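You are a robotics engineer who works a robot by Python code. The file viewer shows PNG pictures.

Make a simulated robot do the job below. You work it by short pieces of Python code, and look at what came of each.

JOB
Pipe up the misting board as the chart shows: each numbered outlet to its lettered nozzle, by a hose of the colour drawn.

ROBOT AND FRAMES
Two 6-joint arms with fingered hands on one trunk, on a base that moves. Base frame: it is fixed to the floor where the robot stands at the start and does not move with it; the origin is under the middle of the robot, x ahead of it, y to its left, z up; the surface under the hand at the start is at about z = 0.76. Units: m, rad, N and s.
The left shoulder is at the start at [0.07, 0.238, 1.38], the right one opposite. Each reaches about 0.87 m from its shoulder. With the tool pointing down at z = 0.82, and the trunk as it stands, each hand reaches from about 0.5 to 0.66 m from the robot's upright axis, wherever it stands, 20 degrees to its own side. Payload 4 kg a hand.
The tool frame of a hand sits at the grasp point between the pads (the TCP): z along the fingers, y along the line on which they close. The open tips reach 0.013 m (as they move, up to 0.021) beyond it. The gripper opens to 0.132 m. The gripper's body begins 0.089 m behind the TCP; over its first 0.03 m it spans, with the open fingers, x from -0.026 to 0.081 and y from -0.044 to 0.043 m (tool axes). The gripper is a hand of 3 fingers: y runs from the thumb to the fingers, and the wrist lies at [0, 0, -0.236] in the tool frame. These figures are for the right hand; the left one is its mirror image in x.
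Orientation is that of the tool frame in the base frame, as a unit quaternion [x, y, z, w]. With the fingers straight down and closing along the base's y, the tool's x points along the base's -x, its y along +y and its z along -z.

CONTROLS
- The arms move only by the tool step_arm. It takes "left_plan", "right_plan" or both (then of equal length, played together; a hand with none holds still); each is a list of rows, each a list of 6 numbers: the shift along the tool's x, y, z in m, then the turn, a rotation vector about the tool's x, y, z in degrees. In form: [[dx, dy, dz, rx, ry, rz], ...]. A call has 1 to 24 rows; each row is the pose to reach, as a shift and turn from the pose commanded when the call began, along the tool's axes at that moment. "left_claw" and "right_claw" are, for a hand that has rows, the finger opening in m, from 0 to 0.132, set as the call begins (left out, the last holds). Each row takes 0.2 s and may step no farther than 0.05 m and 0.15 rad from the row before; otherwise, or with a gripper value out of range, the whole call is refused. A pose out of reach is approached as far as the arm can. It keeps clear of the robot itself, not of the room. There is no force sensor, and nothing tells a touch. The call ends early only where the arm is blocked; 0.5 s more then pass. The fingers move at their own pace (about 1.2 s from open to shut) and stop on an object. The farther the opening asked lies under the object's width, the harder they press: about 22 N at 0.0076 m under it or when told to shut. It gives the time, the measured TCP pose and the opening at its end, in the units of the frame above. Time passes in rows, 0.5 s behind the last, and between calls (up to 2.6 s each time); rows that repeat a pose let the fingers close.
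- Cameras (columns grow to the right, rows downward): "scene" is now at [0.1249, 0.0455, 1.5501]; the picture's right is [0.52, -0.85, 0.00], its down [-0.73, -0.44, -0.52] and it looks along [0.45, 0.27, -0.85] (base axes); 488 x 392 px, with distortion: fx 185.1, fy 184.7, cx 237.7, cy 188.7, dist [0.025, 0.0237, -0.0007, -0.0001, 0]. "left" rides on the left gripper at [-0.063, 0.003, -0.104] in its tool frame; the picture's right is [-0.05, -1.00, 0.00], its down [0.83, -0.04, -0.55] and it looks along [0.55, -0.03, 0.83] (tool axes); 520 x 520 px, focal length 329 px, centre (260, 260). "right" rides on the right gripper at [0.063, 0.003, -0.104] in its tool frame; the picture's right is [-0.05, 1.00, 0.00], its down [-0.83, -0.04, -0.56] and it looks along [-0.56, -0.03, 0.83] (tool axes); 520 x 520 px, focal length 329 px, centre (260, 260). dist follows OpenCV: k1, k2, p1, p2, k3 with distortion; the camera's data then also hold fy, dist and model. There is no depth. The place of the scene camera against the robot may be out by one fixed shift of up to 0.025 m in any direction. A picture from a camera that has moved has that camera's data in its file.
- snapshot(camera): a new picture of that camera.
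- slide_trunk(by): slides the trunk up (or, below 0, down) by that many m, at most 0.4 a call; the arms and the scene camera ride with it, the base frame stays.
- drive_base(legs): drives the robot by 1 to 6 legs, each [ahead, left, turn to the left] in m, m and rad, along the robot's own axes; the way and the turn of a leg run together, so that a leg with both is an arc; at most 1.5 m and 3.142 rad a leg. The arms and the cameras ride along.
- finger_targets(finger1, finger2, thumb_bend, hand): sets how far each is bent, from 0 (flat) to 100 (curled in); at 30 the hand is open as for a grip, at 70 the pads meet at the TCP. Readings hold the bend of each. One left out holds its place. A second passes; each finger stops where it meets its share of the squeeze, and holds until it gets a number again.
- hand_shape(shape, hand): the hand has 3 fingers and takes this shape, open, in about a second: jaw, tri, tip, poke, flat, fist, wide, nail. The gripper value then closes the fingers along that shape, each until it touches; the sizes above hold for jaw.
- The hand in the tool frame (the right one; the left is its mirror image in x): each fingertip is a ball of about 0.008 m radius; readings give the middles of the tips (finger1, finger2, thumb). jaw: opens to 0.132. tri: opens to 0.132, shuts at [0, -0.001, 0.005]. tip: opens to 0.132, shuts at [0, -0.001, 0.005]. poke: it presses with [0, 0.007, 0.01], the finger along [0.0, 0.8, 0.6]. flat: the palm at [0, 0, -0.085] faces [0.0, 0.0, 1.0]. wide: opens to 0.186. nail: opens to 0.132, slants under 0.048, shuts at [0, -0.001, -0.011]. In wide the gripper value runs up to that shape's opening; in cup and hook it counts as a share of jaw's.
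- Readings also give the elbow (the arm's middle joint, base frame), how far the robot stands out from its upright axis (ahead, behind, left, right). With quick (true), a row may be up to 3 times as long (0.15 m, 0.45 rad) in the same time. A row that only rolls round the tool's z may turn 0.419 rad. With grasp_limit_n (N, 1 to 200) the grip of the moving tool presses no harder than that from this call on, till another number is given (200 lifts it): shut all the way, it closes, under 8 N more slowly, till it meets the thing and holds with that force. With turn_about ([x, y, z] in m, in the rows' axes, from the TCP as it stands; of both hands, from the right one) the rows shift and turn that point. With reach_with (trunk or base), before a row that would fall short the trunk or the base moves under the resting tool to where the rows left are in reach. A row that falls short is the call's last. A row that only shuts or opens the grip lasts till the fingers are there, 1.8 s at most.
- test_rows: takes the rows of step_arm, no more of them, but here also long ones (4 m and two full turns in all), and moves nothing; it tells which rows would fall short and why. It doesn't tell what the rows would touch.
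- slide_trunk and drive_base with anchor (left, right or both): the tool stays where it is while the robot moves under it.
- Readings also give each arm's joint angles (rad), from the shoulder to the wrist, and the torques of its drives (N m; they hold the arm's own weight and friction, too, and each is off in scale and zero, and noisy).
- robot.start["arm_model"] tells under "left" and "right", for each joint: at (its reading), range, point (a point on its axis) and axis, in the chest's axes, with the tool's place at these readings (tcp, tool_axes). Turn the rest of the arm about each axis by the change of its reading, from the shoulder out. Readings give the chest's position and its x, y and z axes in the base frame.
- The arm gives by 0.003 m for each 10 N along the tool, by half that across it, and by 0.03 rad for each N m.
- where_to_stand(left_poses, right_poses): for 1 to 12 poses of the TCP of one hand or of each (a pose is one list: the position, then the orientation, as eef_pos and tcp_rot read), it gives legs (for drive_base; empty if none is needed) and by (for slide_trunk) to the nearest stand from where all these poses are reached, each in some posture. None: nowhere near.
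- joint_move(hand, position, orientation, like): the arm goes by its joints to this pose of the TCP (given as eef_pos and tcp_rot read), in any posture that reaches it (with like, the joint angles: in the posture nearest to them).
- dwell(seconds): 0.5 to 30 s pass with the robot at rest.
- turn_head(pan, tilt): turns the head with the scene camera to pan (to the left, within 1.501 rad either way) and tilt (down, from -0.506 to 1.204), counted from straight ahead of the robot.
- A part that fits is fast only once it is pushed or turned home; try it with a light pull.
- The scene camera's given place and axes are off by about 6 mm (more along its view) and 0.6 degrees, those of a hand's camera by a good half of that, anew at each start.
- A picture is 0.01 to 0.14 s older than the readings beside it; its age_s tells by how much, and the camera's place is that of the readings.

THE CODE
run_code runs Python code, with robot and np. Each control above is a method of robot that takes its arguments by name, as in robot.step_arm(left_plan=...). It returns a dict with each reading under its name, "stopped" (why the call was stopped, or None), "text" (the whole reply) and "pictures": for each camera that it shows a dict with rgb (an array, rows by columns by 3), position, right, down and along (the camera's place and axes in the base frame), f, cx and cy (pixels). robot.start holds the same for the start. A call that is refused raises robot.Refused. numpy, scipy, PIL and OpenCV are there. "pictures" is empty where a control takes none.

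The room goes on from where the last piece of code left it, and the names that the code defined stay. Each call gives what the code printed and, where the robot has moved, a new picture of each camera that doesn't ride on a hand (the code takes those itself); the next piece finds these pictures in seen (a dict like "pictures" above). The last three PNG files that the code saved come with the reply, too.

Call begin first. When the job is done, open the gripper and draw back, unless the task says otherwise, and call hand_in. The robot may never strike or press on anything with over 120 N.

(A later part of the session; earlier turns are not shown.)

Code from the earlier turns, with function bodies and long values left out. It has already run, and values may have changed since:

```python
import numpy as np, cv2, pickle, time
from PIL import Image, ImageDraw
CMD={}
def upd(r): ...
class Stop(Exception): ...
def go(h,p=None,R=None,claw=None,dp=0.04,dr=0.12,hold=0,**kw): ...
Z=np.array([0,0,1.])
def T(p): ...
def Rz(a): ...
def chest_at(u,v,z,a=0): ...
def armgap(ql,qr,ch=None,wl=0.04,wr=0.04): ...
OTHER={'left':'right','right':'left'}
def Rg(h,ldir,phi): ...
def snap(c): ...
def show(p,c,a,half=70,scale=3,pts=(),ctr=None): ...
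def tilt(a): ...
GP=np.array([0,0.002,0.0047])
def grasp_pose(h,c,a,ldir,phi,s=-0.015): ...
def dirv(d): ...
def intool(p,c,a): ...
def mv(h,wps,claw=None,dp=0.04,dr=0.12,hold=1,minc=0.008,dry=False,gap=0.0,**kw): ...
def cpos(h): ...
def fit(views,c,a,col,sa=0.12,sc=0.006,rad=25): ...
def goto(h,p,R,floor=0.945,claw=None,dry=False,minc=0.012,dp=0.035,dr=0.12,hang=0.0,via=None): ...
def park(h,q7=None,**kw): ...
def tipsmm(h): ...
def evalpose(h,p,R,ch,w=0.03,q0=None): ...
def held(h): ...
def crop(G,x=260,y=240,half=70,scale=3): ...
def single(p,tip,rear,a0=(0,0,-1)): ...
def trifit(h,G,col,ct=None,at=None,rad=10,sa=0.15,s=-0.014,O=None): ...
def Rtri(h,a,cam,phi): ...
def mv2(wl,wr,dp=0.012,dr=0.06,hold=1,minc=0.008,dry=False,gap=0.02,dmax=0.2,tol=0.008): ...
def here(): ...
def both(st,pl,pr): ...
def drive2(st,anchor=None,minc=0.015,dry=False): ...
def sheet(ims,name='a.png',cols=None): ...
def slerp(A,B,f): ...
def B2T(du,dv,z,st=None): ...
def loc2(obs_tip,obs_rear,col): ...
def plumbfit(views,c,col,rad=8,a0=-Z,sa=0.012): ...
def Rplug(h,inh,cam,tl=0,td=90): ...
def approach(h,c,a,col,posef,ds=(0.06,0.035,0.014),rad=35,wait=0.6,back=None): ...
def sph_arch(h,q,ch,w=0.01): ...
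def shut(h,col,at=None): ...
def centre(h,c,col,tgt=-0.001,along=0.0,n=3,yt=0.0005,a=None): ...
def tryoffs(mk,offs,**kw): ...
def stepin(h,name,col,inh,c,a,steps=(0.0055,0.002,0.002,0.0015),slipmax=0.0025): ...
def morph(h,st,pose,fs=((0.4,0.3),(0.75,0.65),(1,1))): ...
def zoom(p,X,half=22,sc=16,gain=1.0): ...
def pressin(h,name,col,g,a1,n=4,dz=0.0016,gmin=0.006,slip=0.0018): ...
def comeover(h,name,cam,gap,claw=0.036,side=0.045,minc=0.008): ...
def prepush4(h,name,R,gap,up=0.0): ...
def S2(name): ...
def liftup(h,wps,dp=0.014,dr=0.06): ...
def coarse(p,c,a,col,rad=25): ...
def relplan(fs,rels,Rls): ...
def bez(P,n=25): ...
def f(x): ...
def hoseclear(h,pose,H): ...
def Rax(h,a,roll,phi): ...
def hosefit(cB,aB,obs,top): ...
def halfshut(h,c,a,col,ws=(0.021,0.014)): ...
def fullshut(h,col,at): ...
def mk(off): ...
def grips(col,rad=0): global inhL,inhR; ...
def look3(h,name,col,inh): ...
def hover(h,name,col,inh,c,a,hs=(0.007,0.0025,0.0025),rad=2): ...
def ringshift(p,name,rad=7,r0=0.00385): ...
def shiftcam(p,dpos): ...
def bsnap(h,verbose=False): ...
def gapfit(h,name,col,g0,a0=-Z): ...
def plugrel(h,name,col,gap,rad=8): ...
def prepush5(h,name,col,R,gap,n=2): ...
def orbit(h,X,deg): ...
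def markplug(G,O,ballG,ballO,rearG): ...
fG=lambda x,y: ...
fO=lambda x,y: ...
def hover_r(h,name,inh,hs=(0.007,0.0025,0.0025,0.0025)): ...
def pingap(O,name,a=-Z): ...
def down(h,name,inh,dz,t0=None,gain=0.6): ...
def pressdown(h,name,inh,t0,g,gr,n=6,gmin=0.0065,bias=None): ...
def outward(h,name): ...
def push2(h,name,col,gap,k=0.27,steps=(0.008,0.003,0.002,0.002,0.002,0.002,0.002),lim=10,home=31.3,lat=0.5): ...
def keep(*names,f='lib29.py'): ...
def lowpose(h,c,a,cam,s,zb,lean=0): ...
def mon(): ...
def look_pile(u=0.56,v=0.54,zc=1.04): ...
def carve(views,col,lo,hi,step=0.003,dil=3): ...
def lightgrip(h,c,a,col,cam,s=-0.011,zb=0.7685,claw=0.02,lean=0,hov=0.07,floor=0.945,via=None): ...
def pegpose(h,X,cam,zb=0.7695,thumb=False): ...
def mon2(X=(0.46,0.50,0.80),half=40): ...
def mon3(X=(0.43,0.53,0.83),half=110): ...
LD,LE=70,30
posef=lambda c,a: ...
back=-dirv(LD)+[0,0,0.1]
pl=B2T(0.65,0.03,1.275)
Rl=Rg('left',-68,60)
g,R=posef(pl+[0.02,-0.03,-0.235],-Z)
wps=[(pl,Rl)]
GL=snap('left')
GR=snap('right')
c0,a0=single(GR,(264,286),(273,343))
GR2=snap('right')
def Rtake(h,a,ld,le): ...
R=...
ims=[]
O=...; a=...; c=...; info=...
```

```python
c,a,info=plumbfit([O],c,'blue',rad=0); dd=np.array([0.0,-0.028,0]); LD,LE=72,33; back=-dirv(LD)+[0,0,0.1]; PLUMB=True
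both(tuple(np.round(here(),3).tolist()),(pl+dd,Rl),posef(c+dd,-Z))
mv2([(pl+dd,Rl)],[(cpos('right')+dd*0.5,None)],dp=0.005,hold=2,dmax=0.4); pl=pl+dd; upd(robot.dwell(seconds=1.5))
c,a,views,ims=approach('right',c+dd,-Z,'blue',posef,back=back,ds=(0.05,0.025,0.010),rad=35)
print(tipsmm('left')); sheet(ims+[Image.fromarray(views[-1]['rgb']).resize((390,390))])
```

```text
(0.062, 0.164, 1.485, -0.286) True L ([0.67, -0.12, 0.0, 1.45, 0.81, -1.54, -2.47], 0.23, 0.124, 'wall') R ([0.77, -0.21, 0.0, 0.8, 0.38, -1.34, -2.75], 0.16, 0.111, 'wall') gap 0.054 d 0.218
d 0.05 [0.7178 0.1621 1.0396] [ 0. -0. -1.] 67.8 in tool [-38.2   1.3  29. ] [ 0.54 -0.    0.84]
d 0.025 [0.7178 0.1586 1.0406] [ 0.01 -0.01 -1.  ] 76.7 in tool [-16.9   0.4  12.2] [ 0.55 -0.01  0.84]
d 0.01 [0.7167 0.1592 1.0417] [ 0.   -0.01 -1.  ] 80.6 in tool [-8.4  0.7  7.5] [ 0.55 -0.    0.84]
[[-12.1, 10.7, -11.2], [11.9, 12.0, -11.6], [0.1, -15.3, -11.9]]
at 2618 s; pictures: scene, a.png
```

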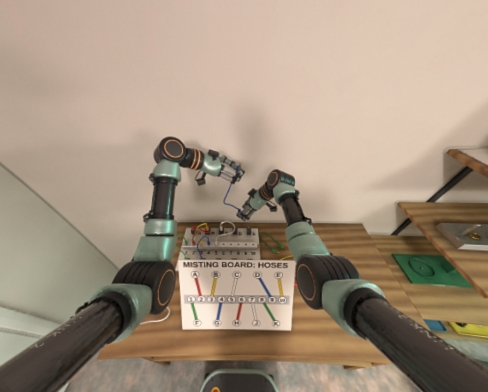

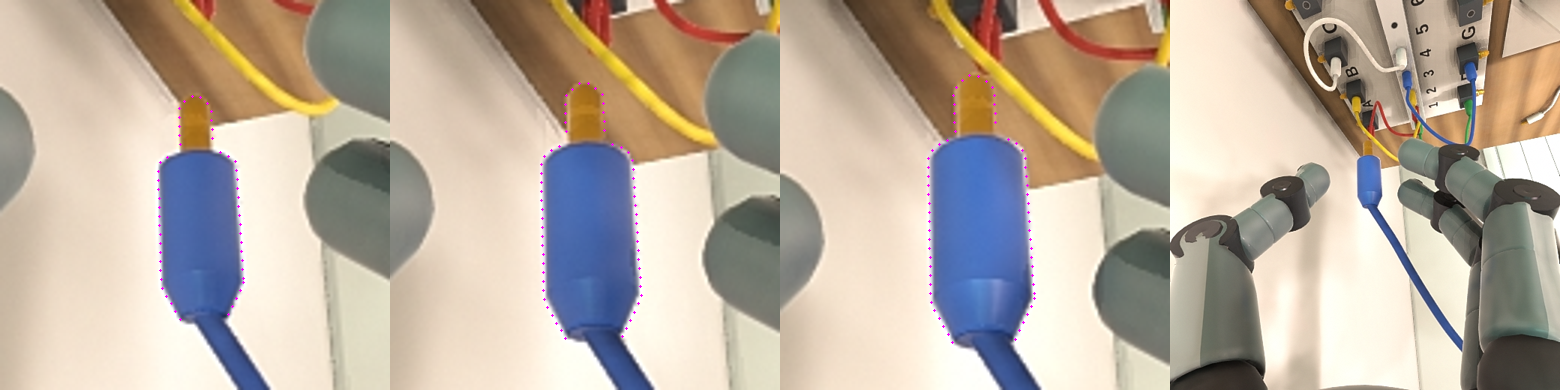

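```python
c,a,O,ok=centre('right',c,'blue',n=4,along=0.001,tgt=-0.0012); ims=[show(O,c,a,65,3)]
if ok:
    ims+=halfshut('right',c,a,'blue'); inhR,im=fullshut('right','blue',[0.35,-0.06,1]); ims+=im
sheet(ims,cols=4); print(tipsmm('left'))
```

```text
[0.7169 0.1602 1.0411] off [-9.1  0.7  8.6] across -12.3 along 2.2 [ 0.54 -0.    0.84] 79.6
[0.7173 0.1591 1.0401] off [ 2.6  0.2 -1.2] across 2.8 along 0.3 [0.54 0.   0.84] 78.9
[0.7184 0.1596 1.0399] off [1.3 0.2 1.2] across 0.5 along 1.7 [ 0.54 -0.    0.84] 71.9
0.021 [[12.1, 18.2, 5.3], [-11.7, 18.0, 4.6], [-0.3, -19.7, 4.2]] across -2.4 along 2.7 y 0.2 [0.61 0.01 0.79] 82.4
0.014 [[12.3, 14.3, 4.6], [-11.3, 14.8, 5.3], [-0.5, -15.8, 4.1]] across -1.1 along 2.9 y 0.6 [ 0.57 -0.01  0.82] 55.1
0.0105 [[12.0, 13.2, 5.0], [-11.4, 13.5, 5.3], [0.3, -13.9, 4.2]] 0.0124
0.0055 [[12.1, 10.7, 4.5], [-12.5, 8.8, 2.9], [-0.2, -10.5, 3.0]] 0.0066
{'n': [43], 'med': 0.45, 'score': 28.1, 's': -0.0159, 'ct': array([ 3.3,  2.8, 20.2]), 'at': array([ 0.212, -0.083,  0.974])}
[[-12.1, 10.7, -11.2], [11.9, 12.0, -11.6], [0.1, -15.3, -11.9]]
at 2630 s; pictures: scene, a.png
```

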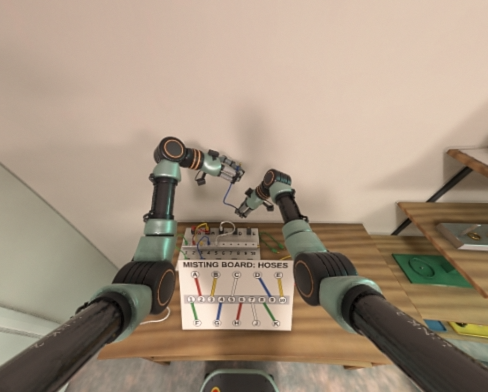

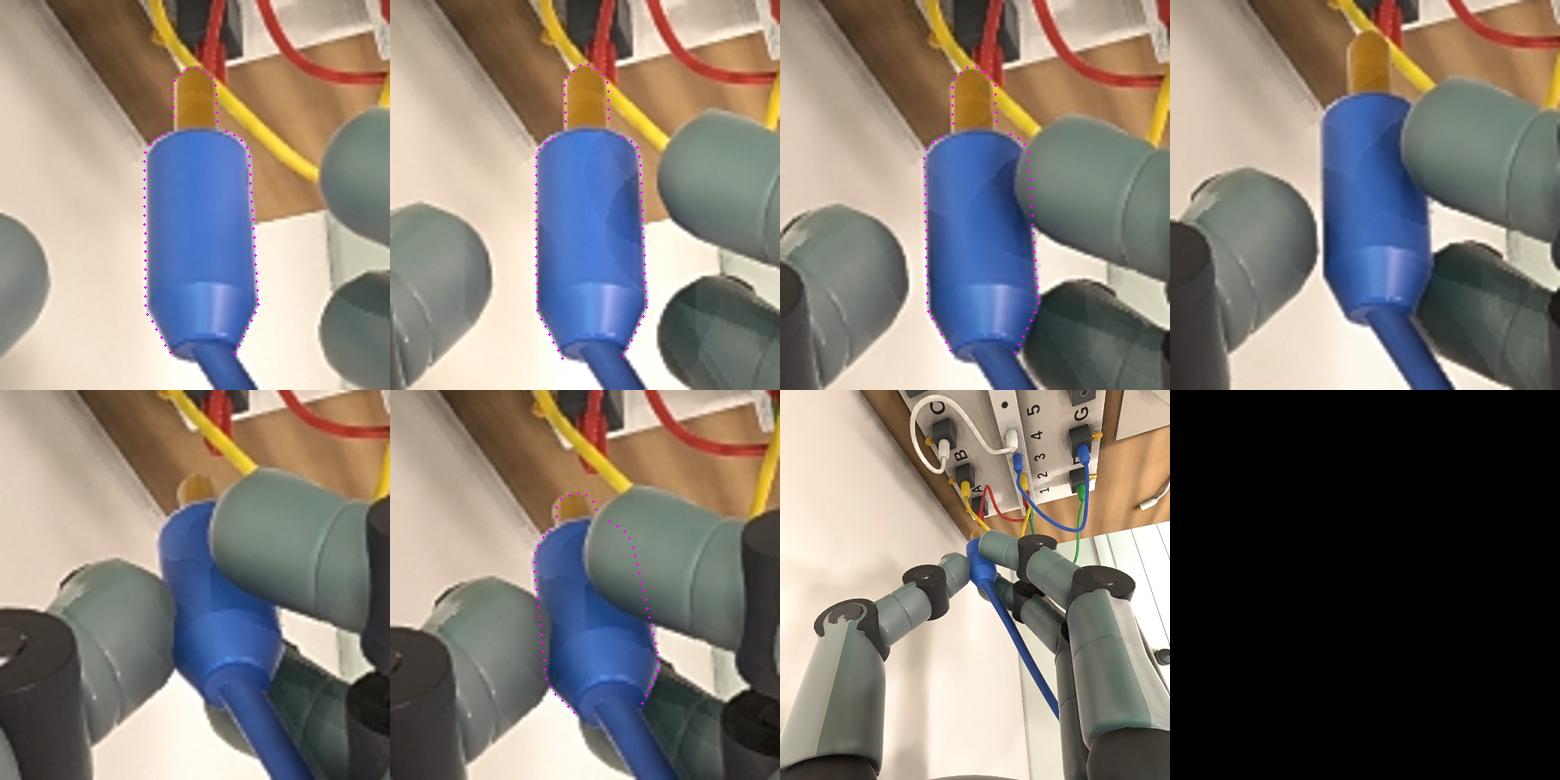

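```python
def lowerholder(col,pr,Rr,ldirs=(-75,-75,-72,-70),leans=(58,54,48,42),rels=((-0.03,0.06,0.16),(-0.04,0.10,0.08),(-0.045,0.11,-0.01),(-0.04,0.09,-0.095))):
    pr0=cpos('right'); R0r=CMD['right'][1]; fs=[(0.2,0.25,0.15),(0.6,0.6,0.5),(0.9,0.9,0.85),(1,1,1)]
    wr=[(pr0+(pr-pr0)*np.array(f),slerp(R0r,Rr,f[2])) for f in fs]; wl=[(w[0]+r,Rg('left',ld,le)) for w,r,ld,le in zip(wr,rels,ldirs,leans)]
    if not mv2(wl,wr,dry=True,dmax=0.24): raise Stop('plan')
    ims=[]
    for a_,b_ in zip(wl,wr):
        mv2([a_],[b_],dp=0.012,dr=0.05,hold=0,dmax=0.24); G=snap('right'); ims.append(Image.fromarray(snap('left')['rgb']).resize((390,390))); info=trifit('right',G,col,*inhR,rad=0)[2]; print(info['score'],info['ct'],info['at'],round(held('right'),4),round(held('left'),4))
        if held('left')<0.021 or held('right')<0.017: sheet(ims); raise Stop('grip')
    return ims
pr=B2T(0.68,-0.085,1.16); Rr=Rplug('right',inhR,-106,10,140); ims=lowerholder('blue',pr,Rr)
go('left',claw=0.05,hold=2,grasp_limit_n=20)
LD,LE=-66,35; back=-dirv(LD)+[0,0,0.1]; posef=lambda c,a:grasp_pose('left',c,-Z,LD,LE,-0.014)
g,R=posef(pr+[-0.04,0.07,-0.16],-Z); mv('left',[(cpos('left')+[-0.015,0.04,0.0],None),(g+0.085*back,R)],dp=0.015,dr=0.06,hold=0)
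upd(robot.hand_shape(shape='jaw',hand='left')); go('left',claw=0.05,hold=2); upd(robot.dwell(seconds=1.5))
GL=snap('left'); GR=snap('right'); print(trifit('right',GR,'blue',*inhR)[2],tipsmm('right')); sheet(ims,'b.png'); sheet([Image.fromarray(GL['rgb']),Image.fromarray(GR['rgb'])])
```

```text
left err 0.0000 margin 0.15 clear 0.126 chart q [ 0.57 -0.17  0.    1.1   0.53 -1.37 -2.74]
right err 0.0000 margin 0.15 clear 0.088 wall q [ 0.97 -0.23  0.    0.88 -0.04 -1.73 -2.7 ]
gap 0.064 max dist 0.205 rows 21
29.8 [ 2.9  2.8 20.1] [ 0.186 -0.071  0.98 ] 0.0212 0.0273
26.9 [ 3.3  3.  19. ] [ 0.232 -0.059  0.971] 0.0229 0.0273
24.3 [ 2.9  2.5 19.2] [ 0.198 -0.065  0.978] 0.0227 0.0273
31.6 [ 2.4  2.6 19.7] [ 0.163 -0.049  0.985] 0.0227 0.026
{'n': [37], 'med': 0.56, 'score': 21.5, 's': -0.0146, 'ct': array([ 2. ,  2.6, 19.1]), 'at': array([ 0.149, -0.068,  0.987])} [[11.9, 10.9, 6.7], [-11.8, 10.7, 6.1], [-0.5, -11.8, 4.1]]
at 2648 s; pictures: scene, b.png, a.png
```

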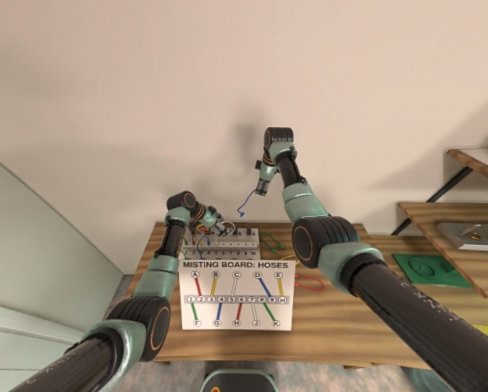

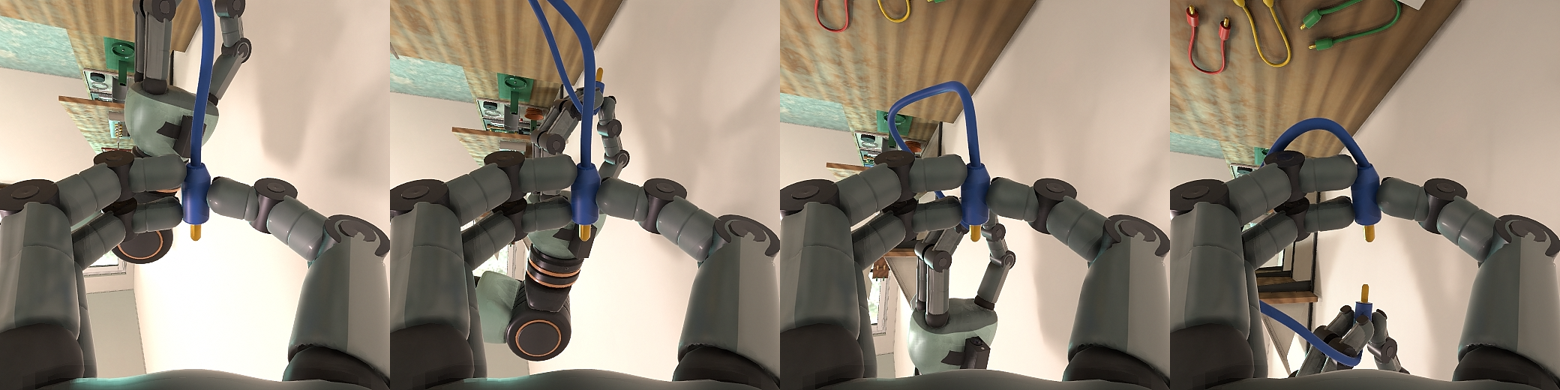

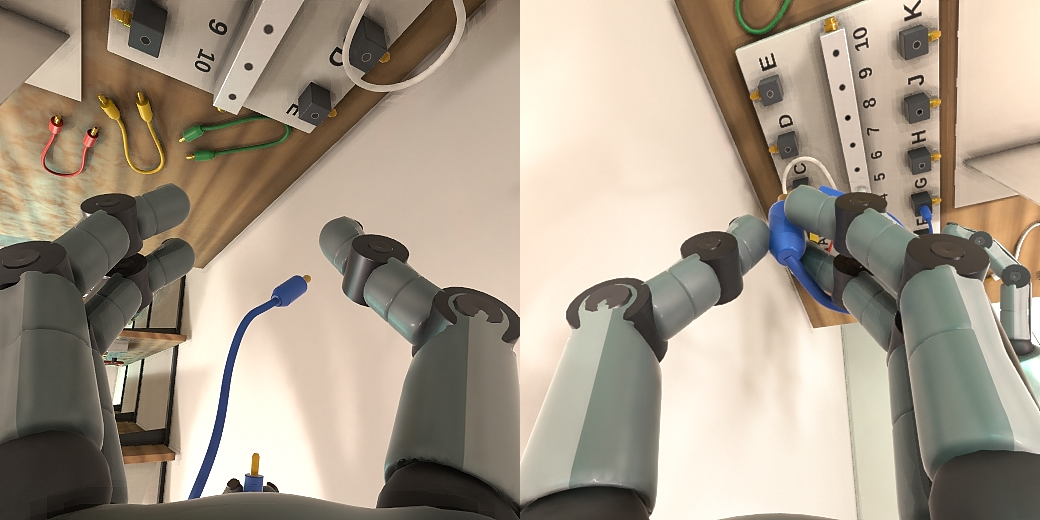

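```python
mv('left',[(cpos('left')+[0.03,-0.005,0.03],None)],dp=0.02,hold=3); upd(robot.dwell(seconds=0.6)); GL2=snap('left')
sheet([crop(GL,290,290,50,5),Image.fromarray(GL2['rgb']).resize((780,780))])
```

```text
at 2650 s; pictures: scene, a.png
```

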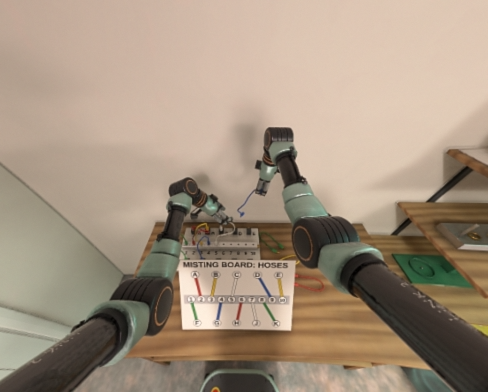

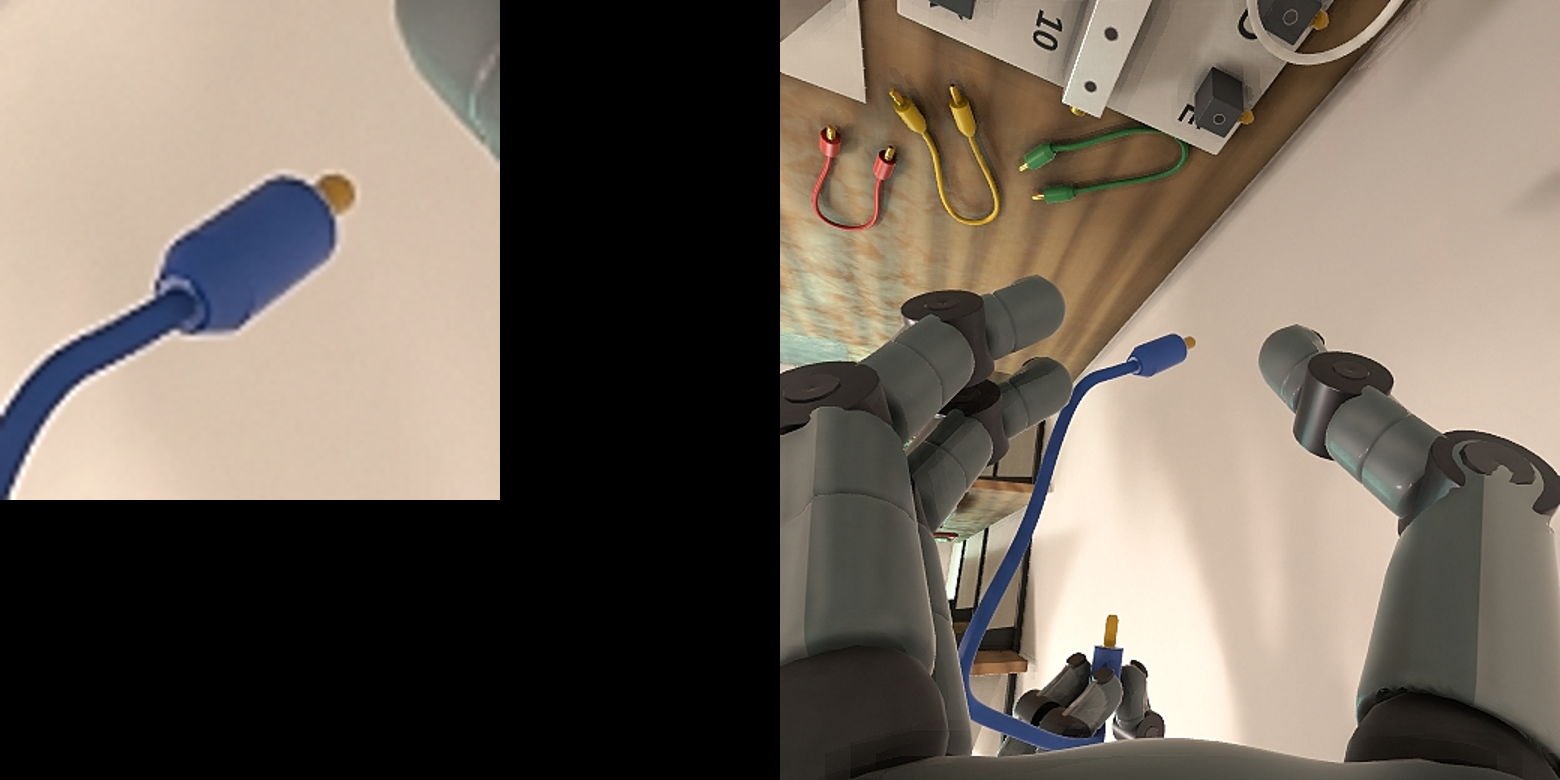

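```python
cB,aB,i=loc2([(GL,240+342/5,240+188/5),(GL2,(1193-780)/1.5,341/1.5)],[(GL,240+182/5,240+303/5),(GL2,(1135-780)/1.5,366/1.5)],'blue'); print(cB,cB-pr,aB,tilt(aB),i['score'])
cB,aB,i=fit([GL,GL2],cB,aB,'blue',rad=0,sa=0.3,sc=0.01); print(cB,cB-pr,aB,tilt(aB),i['score'])
HB=hosefit(cB,aB,[(GL,[(255,313),(243,328),(232,360),(222,410),(213,455),(195,497)]),(GL2,[(213,250),(198,262),(183,300),(166,352),(140,405),(125,450)])],pr+[-0.025,0.025,0.0]); print((HB[::3]-pr).round(3))
def takers(h,c,a,H,holder,rolls=range(-90,91,15),phis=(10,20,30),show_=True):
    ch=chest_at(*here()[:3],np.radians(here()[3])); rr=evalpose(OTHER[h],*holder,ch,0.01); out=[]
    for roll in rolls:
      for phi in phis:
        R=Rax(h,a,roll,phi); g=c-0.014*a-T(R@GP); r=evalpose(h,g,R,ch,0.03)
        if r is None or rr is None or r[1]<0.1: continue
        qs=(r[0],rr[0]) if h=='left' else (rr[0],r[0]); o=(roll,phi,round(float(r[1]),2),round(float(r[2]),3),round(float(armgap(*qs,ch,0.03,0.01)),3),round(float(hoseclear(h,(g,R),H)),3)); out.append(o)
        if show_: print(o,'z',T(R[:,2]).round(2),r[0].round(2))
    return out
o=takers('left',cB,aB,HB,(pr,Rr)); sheet([show(GL,cB,aB,50,5),show(GL2,cB,aB,50,5)])
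```

```text
[0.7424 0.1454 1.0121] [ 0.0008  0.0702 -0.1479] [ 0.7969 -0.2245 -0.5608] (np.float64(55.9), np.float64(-16.0)) 88.6
[0.7424 0.1454 1.0121] [ 0.0008  0.0703 -0.1479] [ 0.7929 -0.2253 -0.5662] (np.float64(55.5), np.float64(-16.0)) 86.1
hose res [ 1.7  2.1  1.3  0.8  0.8  0.7  2.3  2.   2.5  2.1  2.4  0.4  0.4 -1.1  1.4  0.1 -4.3  0.   1.  -1. ]
[[-0.021  0.077 -0.132]
 [-0.039  0.083 -0.117]
 [-0.05   0.09  -0.103]
 [-0.056  0.095 -0.089]
 [-0.06   0.096 -0.073]
 [-0.062  0.091 -0.056]
 [-0.064  0.079 -0.037]
 [-0.069  0.058 -0.014]
 [-0.077  0.026  0.012]]
(75, 30, 0.11, 0.047, 0.102, 0.008) z [ 0.63 -0.68 -0.38] [ 0.39 -0.16  0.    0.97  1.05 -0.72  2.25]
(90, 30, 0.12, 0.081, 0.087, 0.008) z [ 0.55 -0.68 -0.49] [ 0.44 -0.17  0.    0.98  0.85 -0.83  2.21]
at 2650 s; pictures: a.png
```

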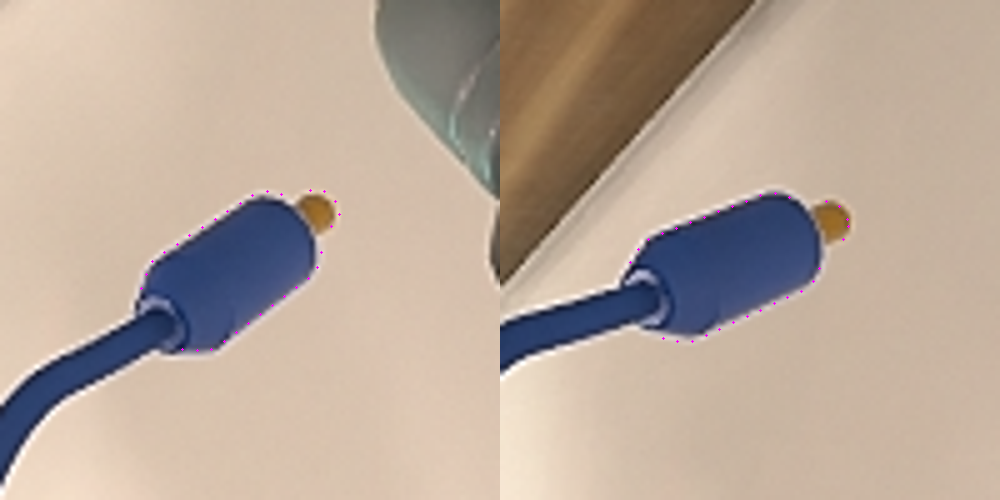

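```python
def plantake(h,c,a,H,holder,yaws,dus,dvs,zs,rolls=(-30,0,30),phis=(12,22),n=12):
    o=OTHER[h]; ch=chest_at(*here()[:3],np.radians(here()[3])); out=[]
    for dy in yaws:
      R2=Rz(dy)@holder[1]
      for du in dus:
        for dv in dvs:
          for z in zs:
            p2=B2T(du,dv,z); rr=evalpose(o,p2,R2,ch,0.01)
            if rr is None or rr[1]<0.11 or rr[2]<0.03: continue
            cc=p2+Rz(dy)@(c-holder[0]); aa=Rz(dy)@a; HH=p2+(H-holder[0])@Rz(dy).T
            for roll in rolls:
              for phi in phis:
                R=Rax(h,aa,roll,phi); g=cc-0.014*aa-T(R@GP); r=evalpose(h,g,R,ch,0.03)
                if r is None or r[1]<0.11 or r[2]<0.03: continue
                qs=(r[0],rr[0]) if h=='left' else (rr[0],r[0]); ar=sph_arch(h,r[0],ch,0.03)
                out.append([round(float(x),3) for x in (min(r[1],rr[1]),dy,du,dv,z,roll,phi,rr[1],r[1],r[2],armgap(*qs,ch,0.03,0.01),hoseclear(h,(g,R),HH),ar)])
    out=[x for x in out if x[10]>0.03 and x[11]>0.004 and x[12]>0.015]; out.sort(reverse=True); print(len(out),'marg dy du dv z roll phi mH mT clear gap hose arch')
    for x in out[:n]: print(x)
    return out
o=plantake('left',cB,aB,HB,(pr,Rr),(-35,-50),(0.62,0.66,0.69),(-0.085,-0.11),(1.16,1.21))
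```

```text
10 marg dy du dv z roll phi mH mT clear gap hose arch
[0.175, -35.0, 0.69, -0.11, 1.21, 30.0, 12.0, 0.175, 0.22, 0.064, 0.12, 0.01, 0.104]
[0.175, -35.0, 0.69, -0.11, 1.21, 0.0, 22.0, 0.175, 0.177, 0.066, 0.108, 0.009, 0.074]
[0.147, -35.0, 0.69, -0.11, 1.16, -30.0, 12.0, 0.18, 0.147, 0.073, 0.077, 0.01, 0.07]
[0.143, -35.0, 0.66, -0.11, 1.16, 30.0, 12.0, 0.143, 0.206, 0.089, 0.12, 0.01, 0.054]
[0.139, -35.0, 0.69, -0.085, 1.16, -30.0, 12.0, 0.139, 0.175, 0.073, 0.077, 0.01, 0.059]
[0.134, -35.0, 0.69, -0.085, 1.21, 30.0, 12.0, 0.134, 0.253, 0.064, 0.12, 0.01, 0.104]
[0.129, -35.0, 0.69, -0.085, 1.21, 0.0, 22.0, 0.134, 0.129, 0.066, 0.108, 0.009, 0.071]
[0.129, -35.0, 0.69, -0.085, 1.21, -30.0, 12.0, 0.134, 0.129, 0.073, 0.077, 0.01, 0.106]
[0.113, -50.0, 0.66, -0.11, 1.21, -30.0, 22.0, 0.113, 0.116, 0.082, 0.084, 0.009, 0.092]
[0.113, -50.0, 0.66, -0.11, 1.21, -30.0, 12.0, 0.113, 0.194, 0.082, 0.077, 0.01, 0.108]
at 2650 s; pictures: none, as the robot has not moved
```

```python
dy=-35; p2=B2T(0.69,-0.11,1.21); R2=Rz(dy)@Rr; cc=p2+Rz(dy)@(cB-pr); aa=Rz(dy)@aB; HB=p2+(HB-pr)@Rz(dy).T
RL_=Rax('left',aa,10,18); posef=lambda c,a:(c-0.014*a-T(RL_@GP),RL_); cam=T(-RL_[:,0]); back=cam*0.6-T(RL_[:,2])*0.8; g,R=posef(cc,aa); print(g,back)
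so=g+0.075*back+[0,0.01,0.01]
print(mv('left',[(so,R)],dry=True),mv('right',[(p2,R2)],dry=True))
mv('right',[(p2,R2)],dp=0.007,dr=0.04,hold=0); pr,Rr=p2,R2
mv('left',[(so,R)],dp=0.015,dr=0.08,hold=2,claw=0.04); upd(robot.dwell(seconds=2.0))
GL=snap('left'); GR=snap('right'); c,a,info=fit([GL],cc,aa,'blue',rad=50,sa=0.2,sc=0.02); print(c,a,tilt(a),info['score'],c-cc,trifit('right',GR,'blue',*inhR)[2]['at']); sheet([Image.fromarray(GL['rgb']),show(GL,c,a,65,4),Image.fromarray(GR['rgb'])])
```

```text
[0.7841 0.1209 1.0717] [-0.4771  0.8113 -0.338 ]
left err 0.0939 margin 0.00 clear 0.077 chart armgap 0.096 q [ 0.49 -0.04  0.    0.88  1.32 -0.89 -3.  ]
right err 0.0000 margin 0.17 clear 0.089 wall armgap 0.144 q [ 1.03 -0.23  0.    0.94 -0.12 -1.81 -2.12]
False True
left err 0.0939 margin 0.00 clear 0.077 chart armgap 0.153 q [ 0.49 -0.04  0.    0.88  1.32 -0.89 -3.  ]
Traceback (most recent call last):
  File "code517", line 6, in <module>
    mv('left',[(so,R)],dp=0.015,dr=0.08,hold=2,claw=0.04); upd(robot.dwell(seconds=2.0))
    ~~^^^^^^^^^^^^^^^^^^^^^^^^^^^^^^^^^^^^^^^^^^^^^^^^^^^
Stop: plan refused
at 2654 s; pictures: scene
```

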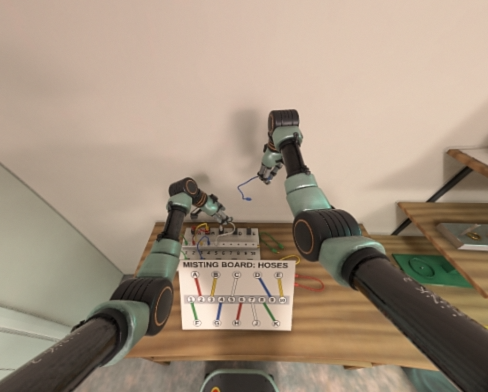

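```python
upd(robot.dwell(seconds=1.5)); GL=snap('left'); GR=snap('right'); c,a,info=fit([GL],cc,aa,'blue',rad=50,sa=0.2,sc=0.02); print(c,a,tilt(a),info['score'],c-cc,trifit('right',GR,'blue',*inhR)[2]['at'])
o=takers('left',c,a,HB+c-cc,(pr,Rr),rolls=(-75,-60,-45,-30,-15,0),phis=(12,20)); sheet([Image.fromarray(GL['rgb']),show(GL,c,a,65,4),Image.fromarray(GR['rgb'])])
```

```text
[0.7965 0.1033 1.0608] [ 0.4888 -0.661  -0.5694] (np.float64(55.3), np.float64(-54.0)) 23.5 [ 0.0041 -0.004  -0.0012] [ 0.15  -0.064  0.987]
(-30, 12, 0.12, 0.067, 0.077, 0.01) z [ 0.62 -0.67 -0.41] [ 0.63 -0.22  0.    0.75  0.94 -0.67 -2.41]
(-30, 20, 0.1, 0.067, 0.082, 0.009) z [ 0.7  -0.66 -0.29] [ 0.58 -0.22  0.    0.73  1.21 -0.56 -2.68]
(-15, 12, 0.16, 0.063, 0.088, 0.009) z [ 0.59 -0.71 -0.39] [ 0.68 -0.19  0.    0.66  1.05 -0.7  -2.77]
at 2656 s; pictures: scene, a.png
```

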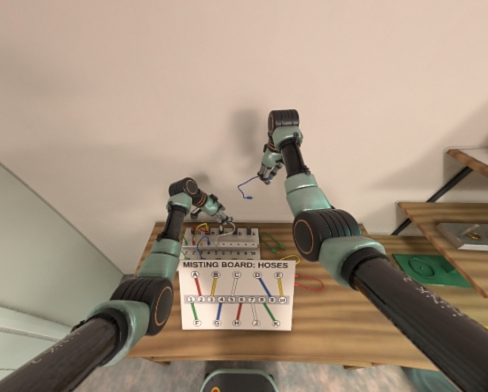

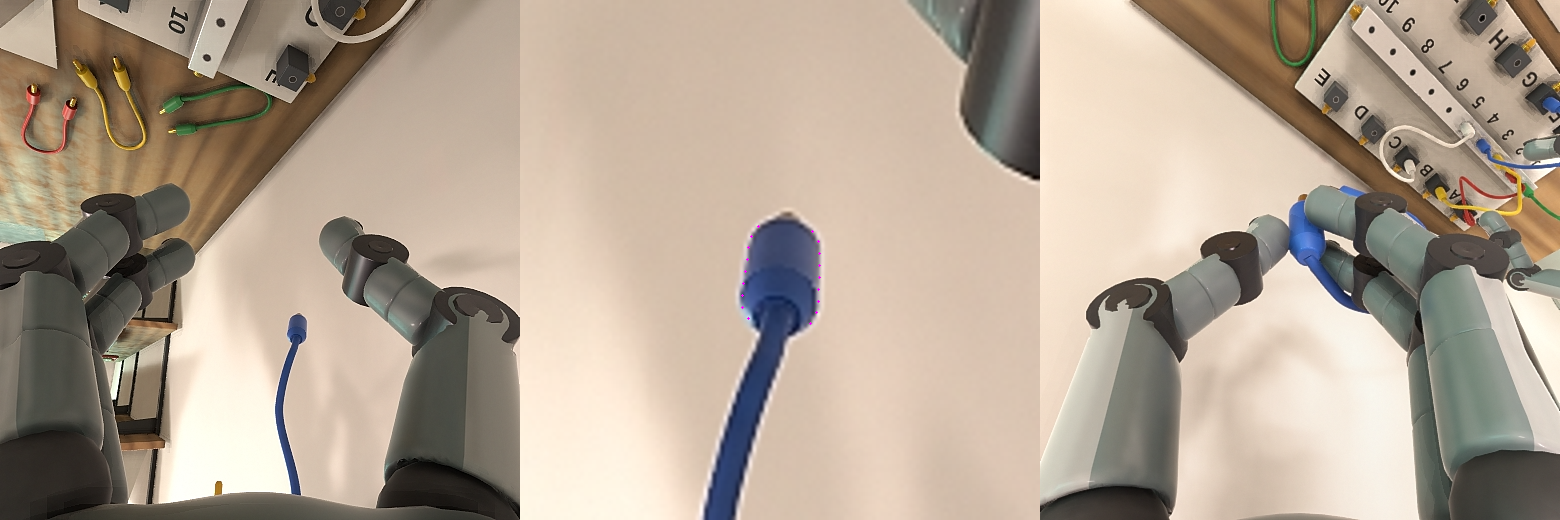

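```python
dd=np.array([0,0.008,0]); mv('right',[(pr+dd,Rr)],dp=0.004,hold=0); pr=pr+dd; cc=c+dd; aa=(a+aa)/2; aa/=np.linalg.norm(aa)
RL_=Rax('left',aa,-25,15); cam=T(-RL_[:,0]); back=cam*0.6-T(RL_[:,2])*0.8; g,R=posef(cc,aa); PLUMB=False
ok=mv('left',[(g+0.07*back,R),(g,R)],dry=True)
if ok:
    mv('left',[(g+0.07*back,R)],dp=0.015,dr=0.08,hold=2,claw=0.036); upd(robot.dwell(seconds=0.5)); G1=snap('left'); c,a,info=fit([G1],cc,aa,'blue',rad=40,sa=0.2,sc=0.02); print(c,a,info['score'])
    c2,a2,info=fit([G1,snap('right')][:1]+[],c,a,'blue',rad=0)
    sheet([Image.fromarray(G1['rgb']),show(G1,c,a,65,4)]); print(intool(G1,c-0.014*a,a))
```

```text
left err 0.0000 margin 0.10 clear 0.061 wall armgap 0.084 q [ 0.58 -0.2   0.    0.81  1.03 -0.65 -2.57]
at 2657 s; pictures: scene
```

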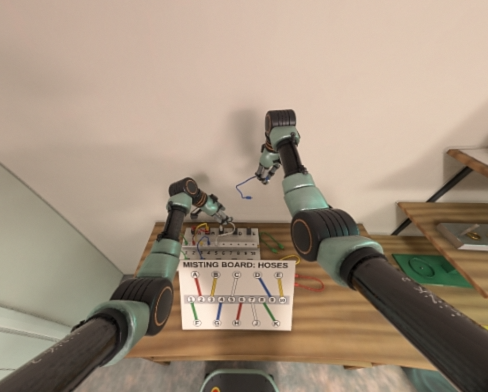

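```python
_evalpose0=evalpose
def evalpose(h,p,R,ch,w=0.03,q0=None):
    r=_evalpose0(h,p,R,ch,w,q0)
    return None if r is not None and NEG7 and r[0][6]>1.0 else r
NEG7=True; HB=HB+cc-(HB[0]+0.028*aa)
o=plantake('left',cc,aa,HB,(pr,Rr),(0,-8,-16),(0.675,0.69,0.705),(-0.09,-0.105),(1.17,1.21),rolls=(-35,-20),phis=(14,))
```

```text
19 marg dy du dv z roll phi mH mT clear gap hose arch
[0.172, 0.0, 0.705, -0.105, 1.21, -20.0, 14.0, 0.18, 0.172, 0.05, 0.085, 0.01, 0.098]
[0.157, -8.0, 0.69, -0.105, 1.21, -35.0, 14.0, 0.157, 0.19, 0.059, 0.074, 0.01, 0.109]
[0.156, 0.0, 0.705, -0.09, 1.21, -20.0, 14.0, 0.156, 0.191, 0.05, 0.085, 0.01, 0.094]
[0.151, 0.0, 0.705, -0.09, 1.21, -35.0, 14.0, 0.156, 0.151, 0.055, 0.074, 0.01, 0.107]
[0.146, 0.0, 0.69, -0.09, 1.17, -35.0, 14.0, 0.146, 0.159, 0.07, 0.074, 0.01, 0.071]
[0.143, -8.0, 0.675, -0.105, 1.21, -20.0, 14.0, 0.143, 0.15, 0.07, 0.085, 0.01, 0.096]
[0.143, -8.0, 0.675, -0.105, 1.21, -35.0, 14.0, 0.143, 0.154, 0.074, 0.074, 0.01, 0.109]
[0.142, 0.0, 0.69, -0.09, 1.21, -20.0, 14.0, 0.142, 0.158, 0.065, 0.085, 0.01, 0.094]
[0.142, 0.0, 0.69, -0.105, 1.17, -35.0, 14.0, 0.171, 0.142, 0.07, 0.074, 0.01, 0.078]
[0.136, 0.0, 0.69, -0.105, 1.21, -20.0, 14.0, 0.167, 0.136, 0.065, 0.085, 0.01, 0.098]
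[0.132, -8.0, 0.69, -0.09, 1.21, -35.0, 14.0, 0.132, 0.208, 0.059, 0.074, 0.01, 0.104]
[0.131, 0.0, 0.705, -0.105, 1.21, -35.0, 14.0, 0.18, 0.131, 0.055, 0.074, 0.01, 0.112]
at 2657 s; pictures: none, as the robot has not moved
```

```python
dy=-8; p2=B2T(0.695,-0.102,1.205); R2=Rz(dy)@Rr; cc=p2+Rz(dy)@(cc-pr); aa=Rz(dy)@aa; HB=p2+(HB-pr)@Rz(dy).T
mv('right',[(p2,R2)],dp=0.005,dr=0.03,hold=0); pr,Rr=p2,R2
RL_=Rax('left',aa,-30,15); cam=T(-RL_[:,0]); back=cam*0.6-T(RL_[:,2])*0.8; g,R=posef(cc,aa); PLUMB=False
if mv('left',[(g+0.065*back,R),(g,R)],dry=True):
    mv('left',[(g+0.065*back,R)],dp=0.015,dr=0.08,hold=2,claw=0.036); upd(robot.dwell(seconds=0.5)); G1=snap('left'); c,a,info=fit([G1],cc,aa,'blue',rad=40,sa=0.2,sc=0.02); print(c,a,info['score'])
    sheet([Image.fromarray(G1['rgb']),show(G1,c,a,65,4)]); print(intool(G1,c-0.014*a,a))
```

```text
left err 0.0000 margin 0.18 clear 0.046 wall armgap 0.079 q [ 0.82 -0.16  0.    0.37  1.3  -0.69 -2.82]
[0.8071 0.1101 1.0572] [ 0.3639 -0.7133 -0.5989] 55.2
(array([0.0377, 0.0001, 0.0512]), array([-0.3106,  0.0172,  0.9504]))
at 2662 s; pictures: scene, a.png
```

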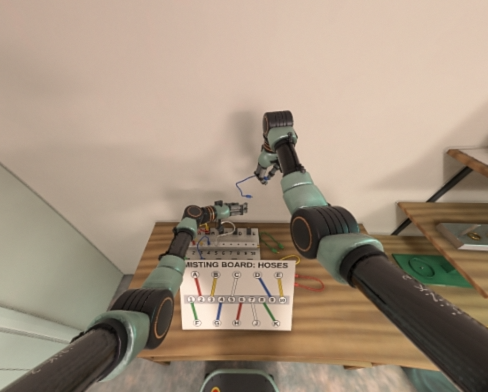

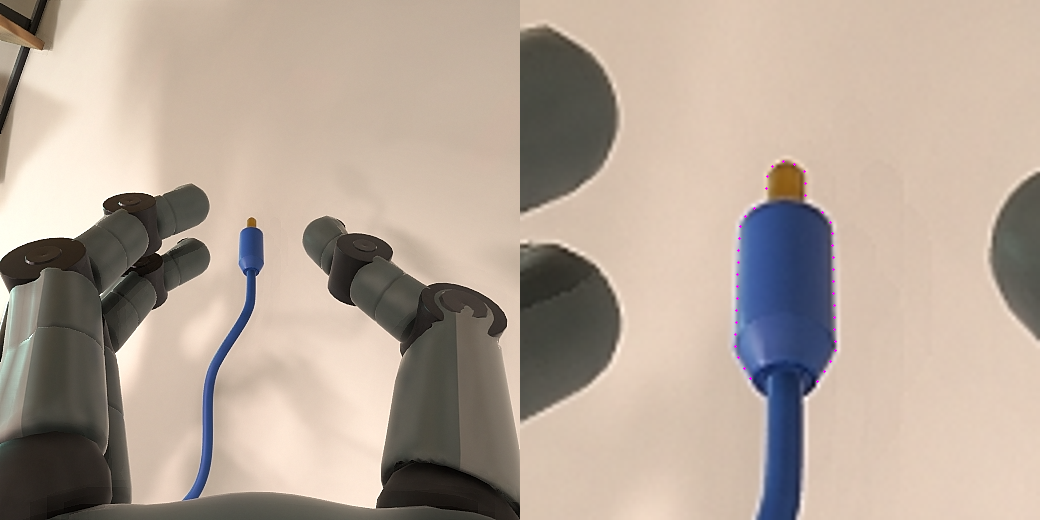

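```python
dd=np.array([-0.014,0,0]); mv2([(cpos('left')+dd,None)],[(pr+dd,Rr)],dp=0.004,hold=1,dmax=0.3); pr=pr+dd; upd(robot.dwell(seconds=0.8))
c,a,views,ims=approach('left',c+dd,a,'blue',posef,back=back,ds=(0.035,0.012),rad=25)
c,a,O,ok=centre('left',c,'blue',n=4,along=0.0,tgt=-0.0012,a=a); ims+=[show(O,c,a,65,3)]
if ok: ims+=halfshut('left',c,a,'blue')
sheet(ims+[Image.fromarray(O['rgb']).resize((390,390))],cols=3)
```

```text
d 0.035 [0.7919 0.1113 1.0551] [ 0.38 -0.71 -0.59] 63.6 in tool [17.  -0.5 25.6] [-0.29  0.01  0.96]
d 0.012 [0.7912 0.1126 1.0562] [ 0.39 -0.71 -0.58] 71.3 in tool [6.4 0.4 7.1] [-0.28  0.01  0.96]
[0.792  0.1117 1.0565] off [7.  0.7 8.3] across 9.1 along 5.9 [-0.29  0.01  0.96] 73.6
[0.7932 0.1129 1.0556] off [-1.4  0.4  0.2] across -1.3 along 0.6 [-0.29  0.01  0.96] 76.9
0.021 [[-12.6, 18.3, 4.6], [12.2, 18.6, 5.0], [0.3, -19.7, 4.3]] across -1.7 along -0.0 y -0.1 [-0.29  0.01  0.96] 78.0
0.014 [[-11.8, 14.3, 5.6], [13.1, 12.4, 3.1], [0.0, -13.7, 3.0]] across -1.2 along 0.4 y -1.5 [-0.31  0.01  0.95] 44.2
at 2674 s; pictures: scene, a.png
```

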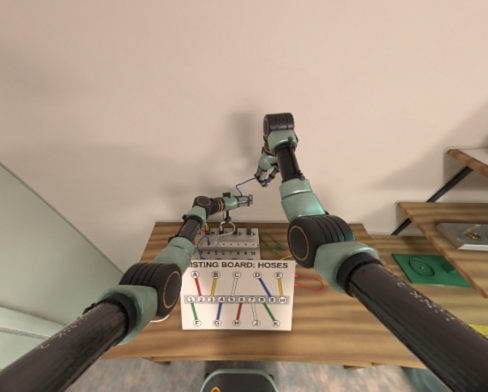

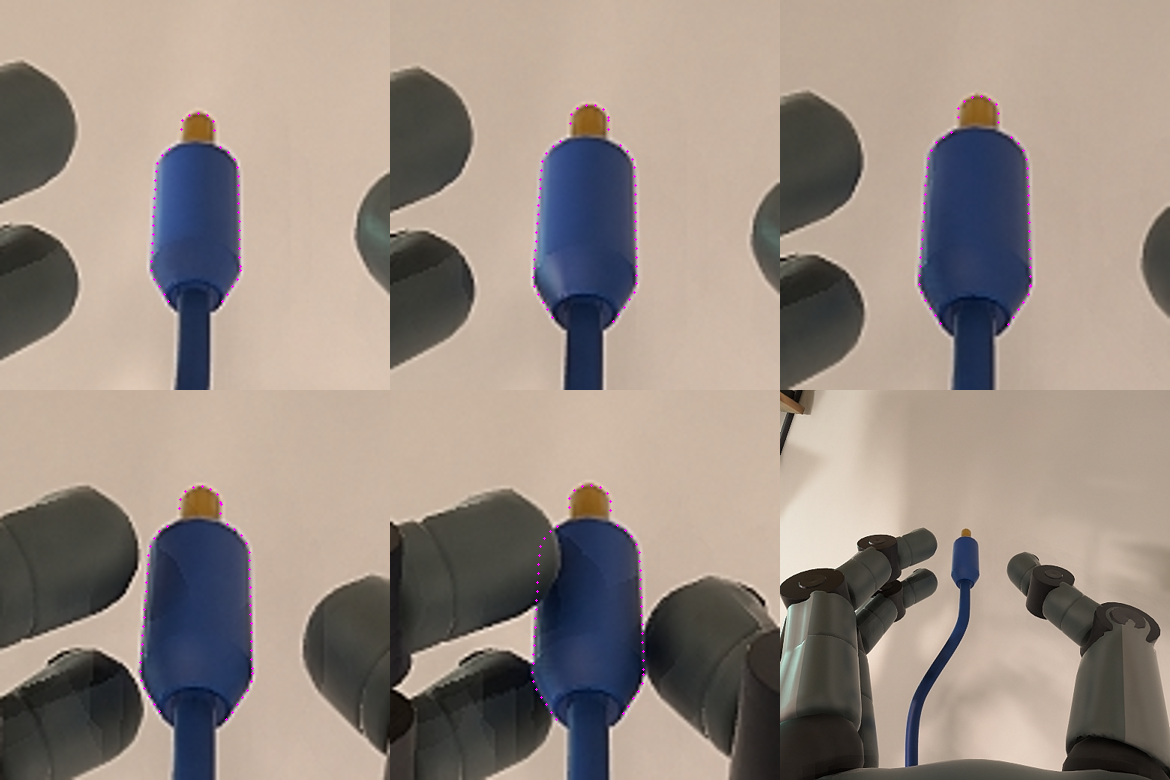

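```python
inhL,ims=fullshut('left','blue',[-0.27,-0.04,1]); sheet(ims); GR=bsnap('right'); print(trifit('right',GR,'blue',*inhR)[2])
Image.fromarray(GR['rgb']).resize((1040,1040)).save('b.png'); Image.fromarray(GL['rgb']).resize((1040,1040)).save('c.png')
```

```text
0.0105 [[-12.1, 13.2, 5.2], [11.4, 14.1, 5.5], [0.3, -15.2, 3.8]] 0.0115
0.0055 [[-11.0, 12.0, 5.0], [12.2, 8.0, 4.2], [0.0, -10.0, 2.8]] 0.0073
{'n': [25], 'med': 0.08, 'score': 24.1, 's': -0.0145, 'ct': array([-2.1,  0.8, 18.8]), 'at': array([-0.146, -0.121,  0.982])}
{'n': [36], 'med': 0.4, 'score': 24.2, 's': -0.0145, 'ct': array([ 1.8,  2.8, 19. ]), 'at': array([ 0.131, -0.051,  0.99 ])}
at 2678 s; pictures: scene, a.png, b.png, c.png
```

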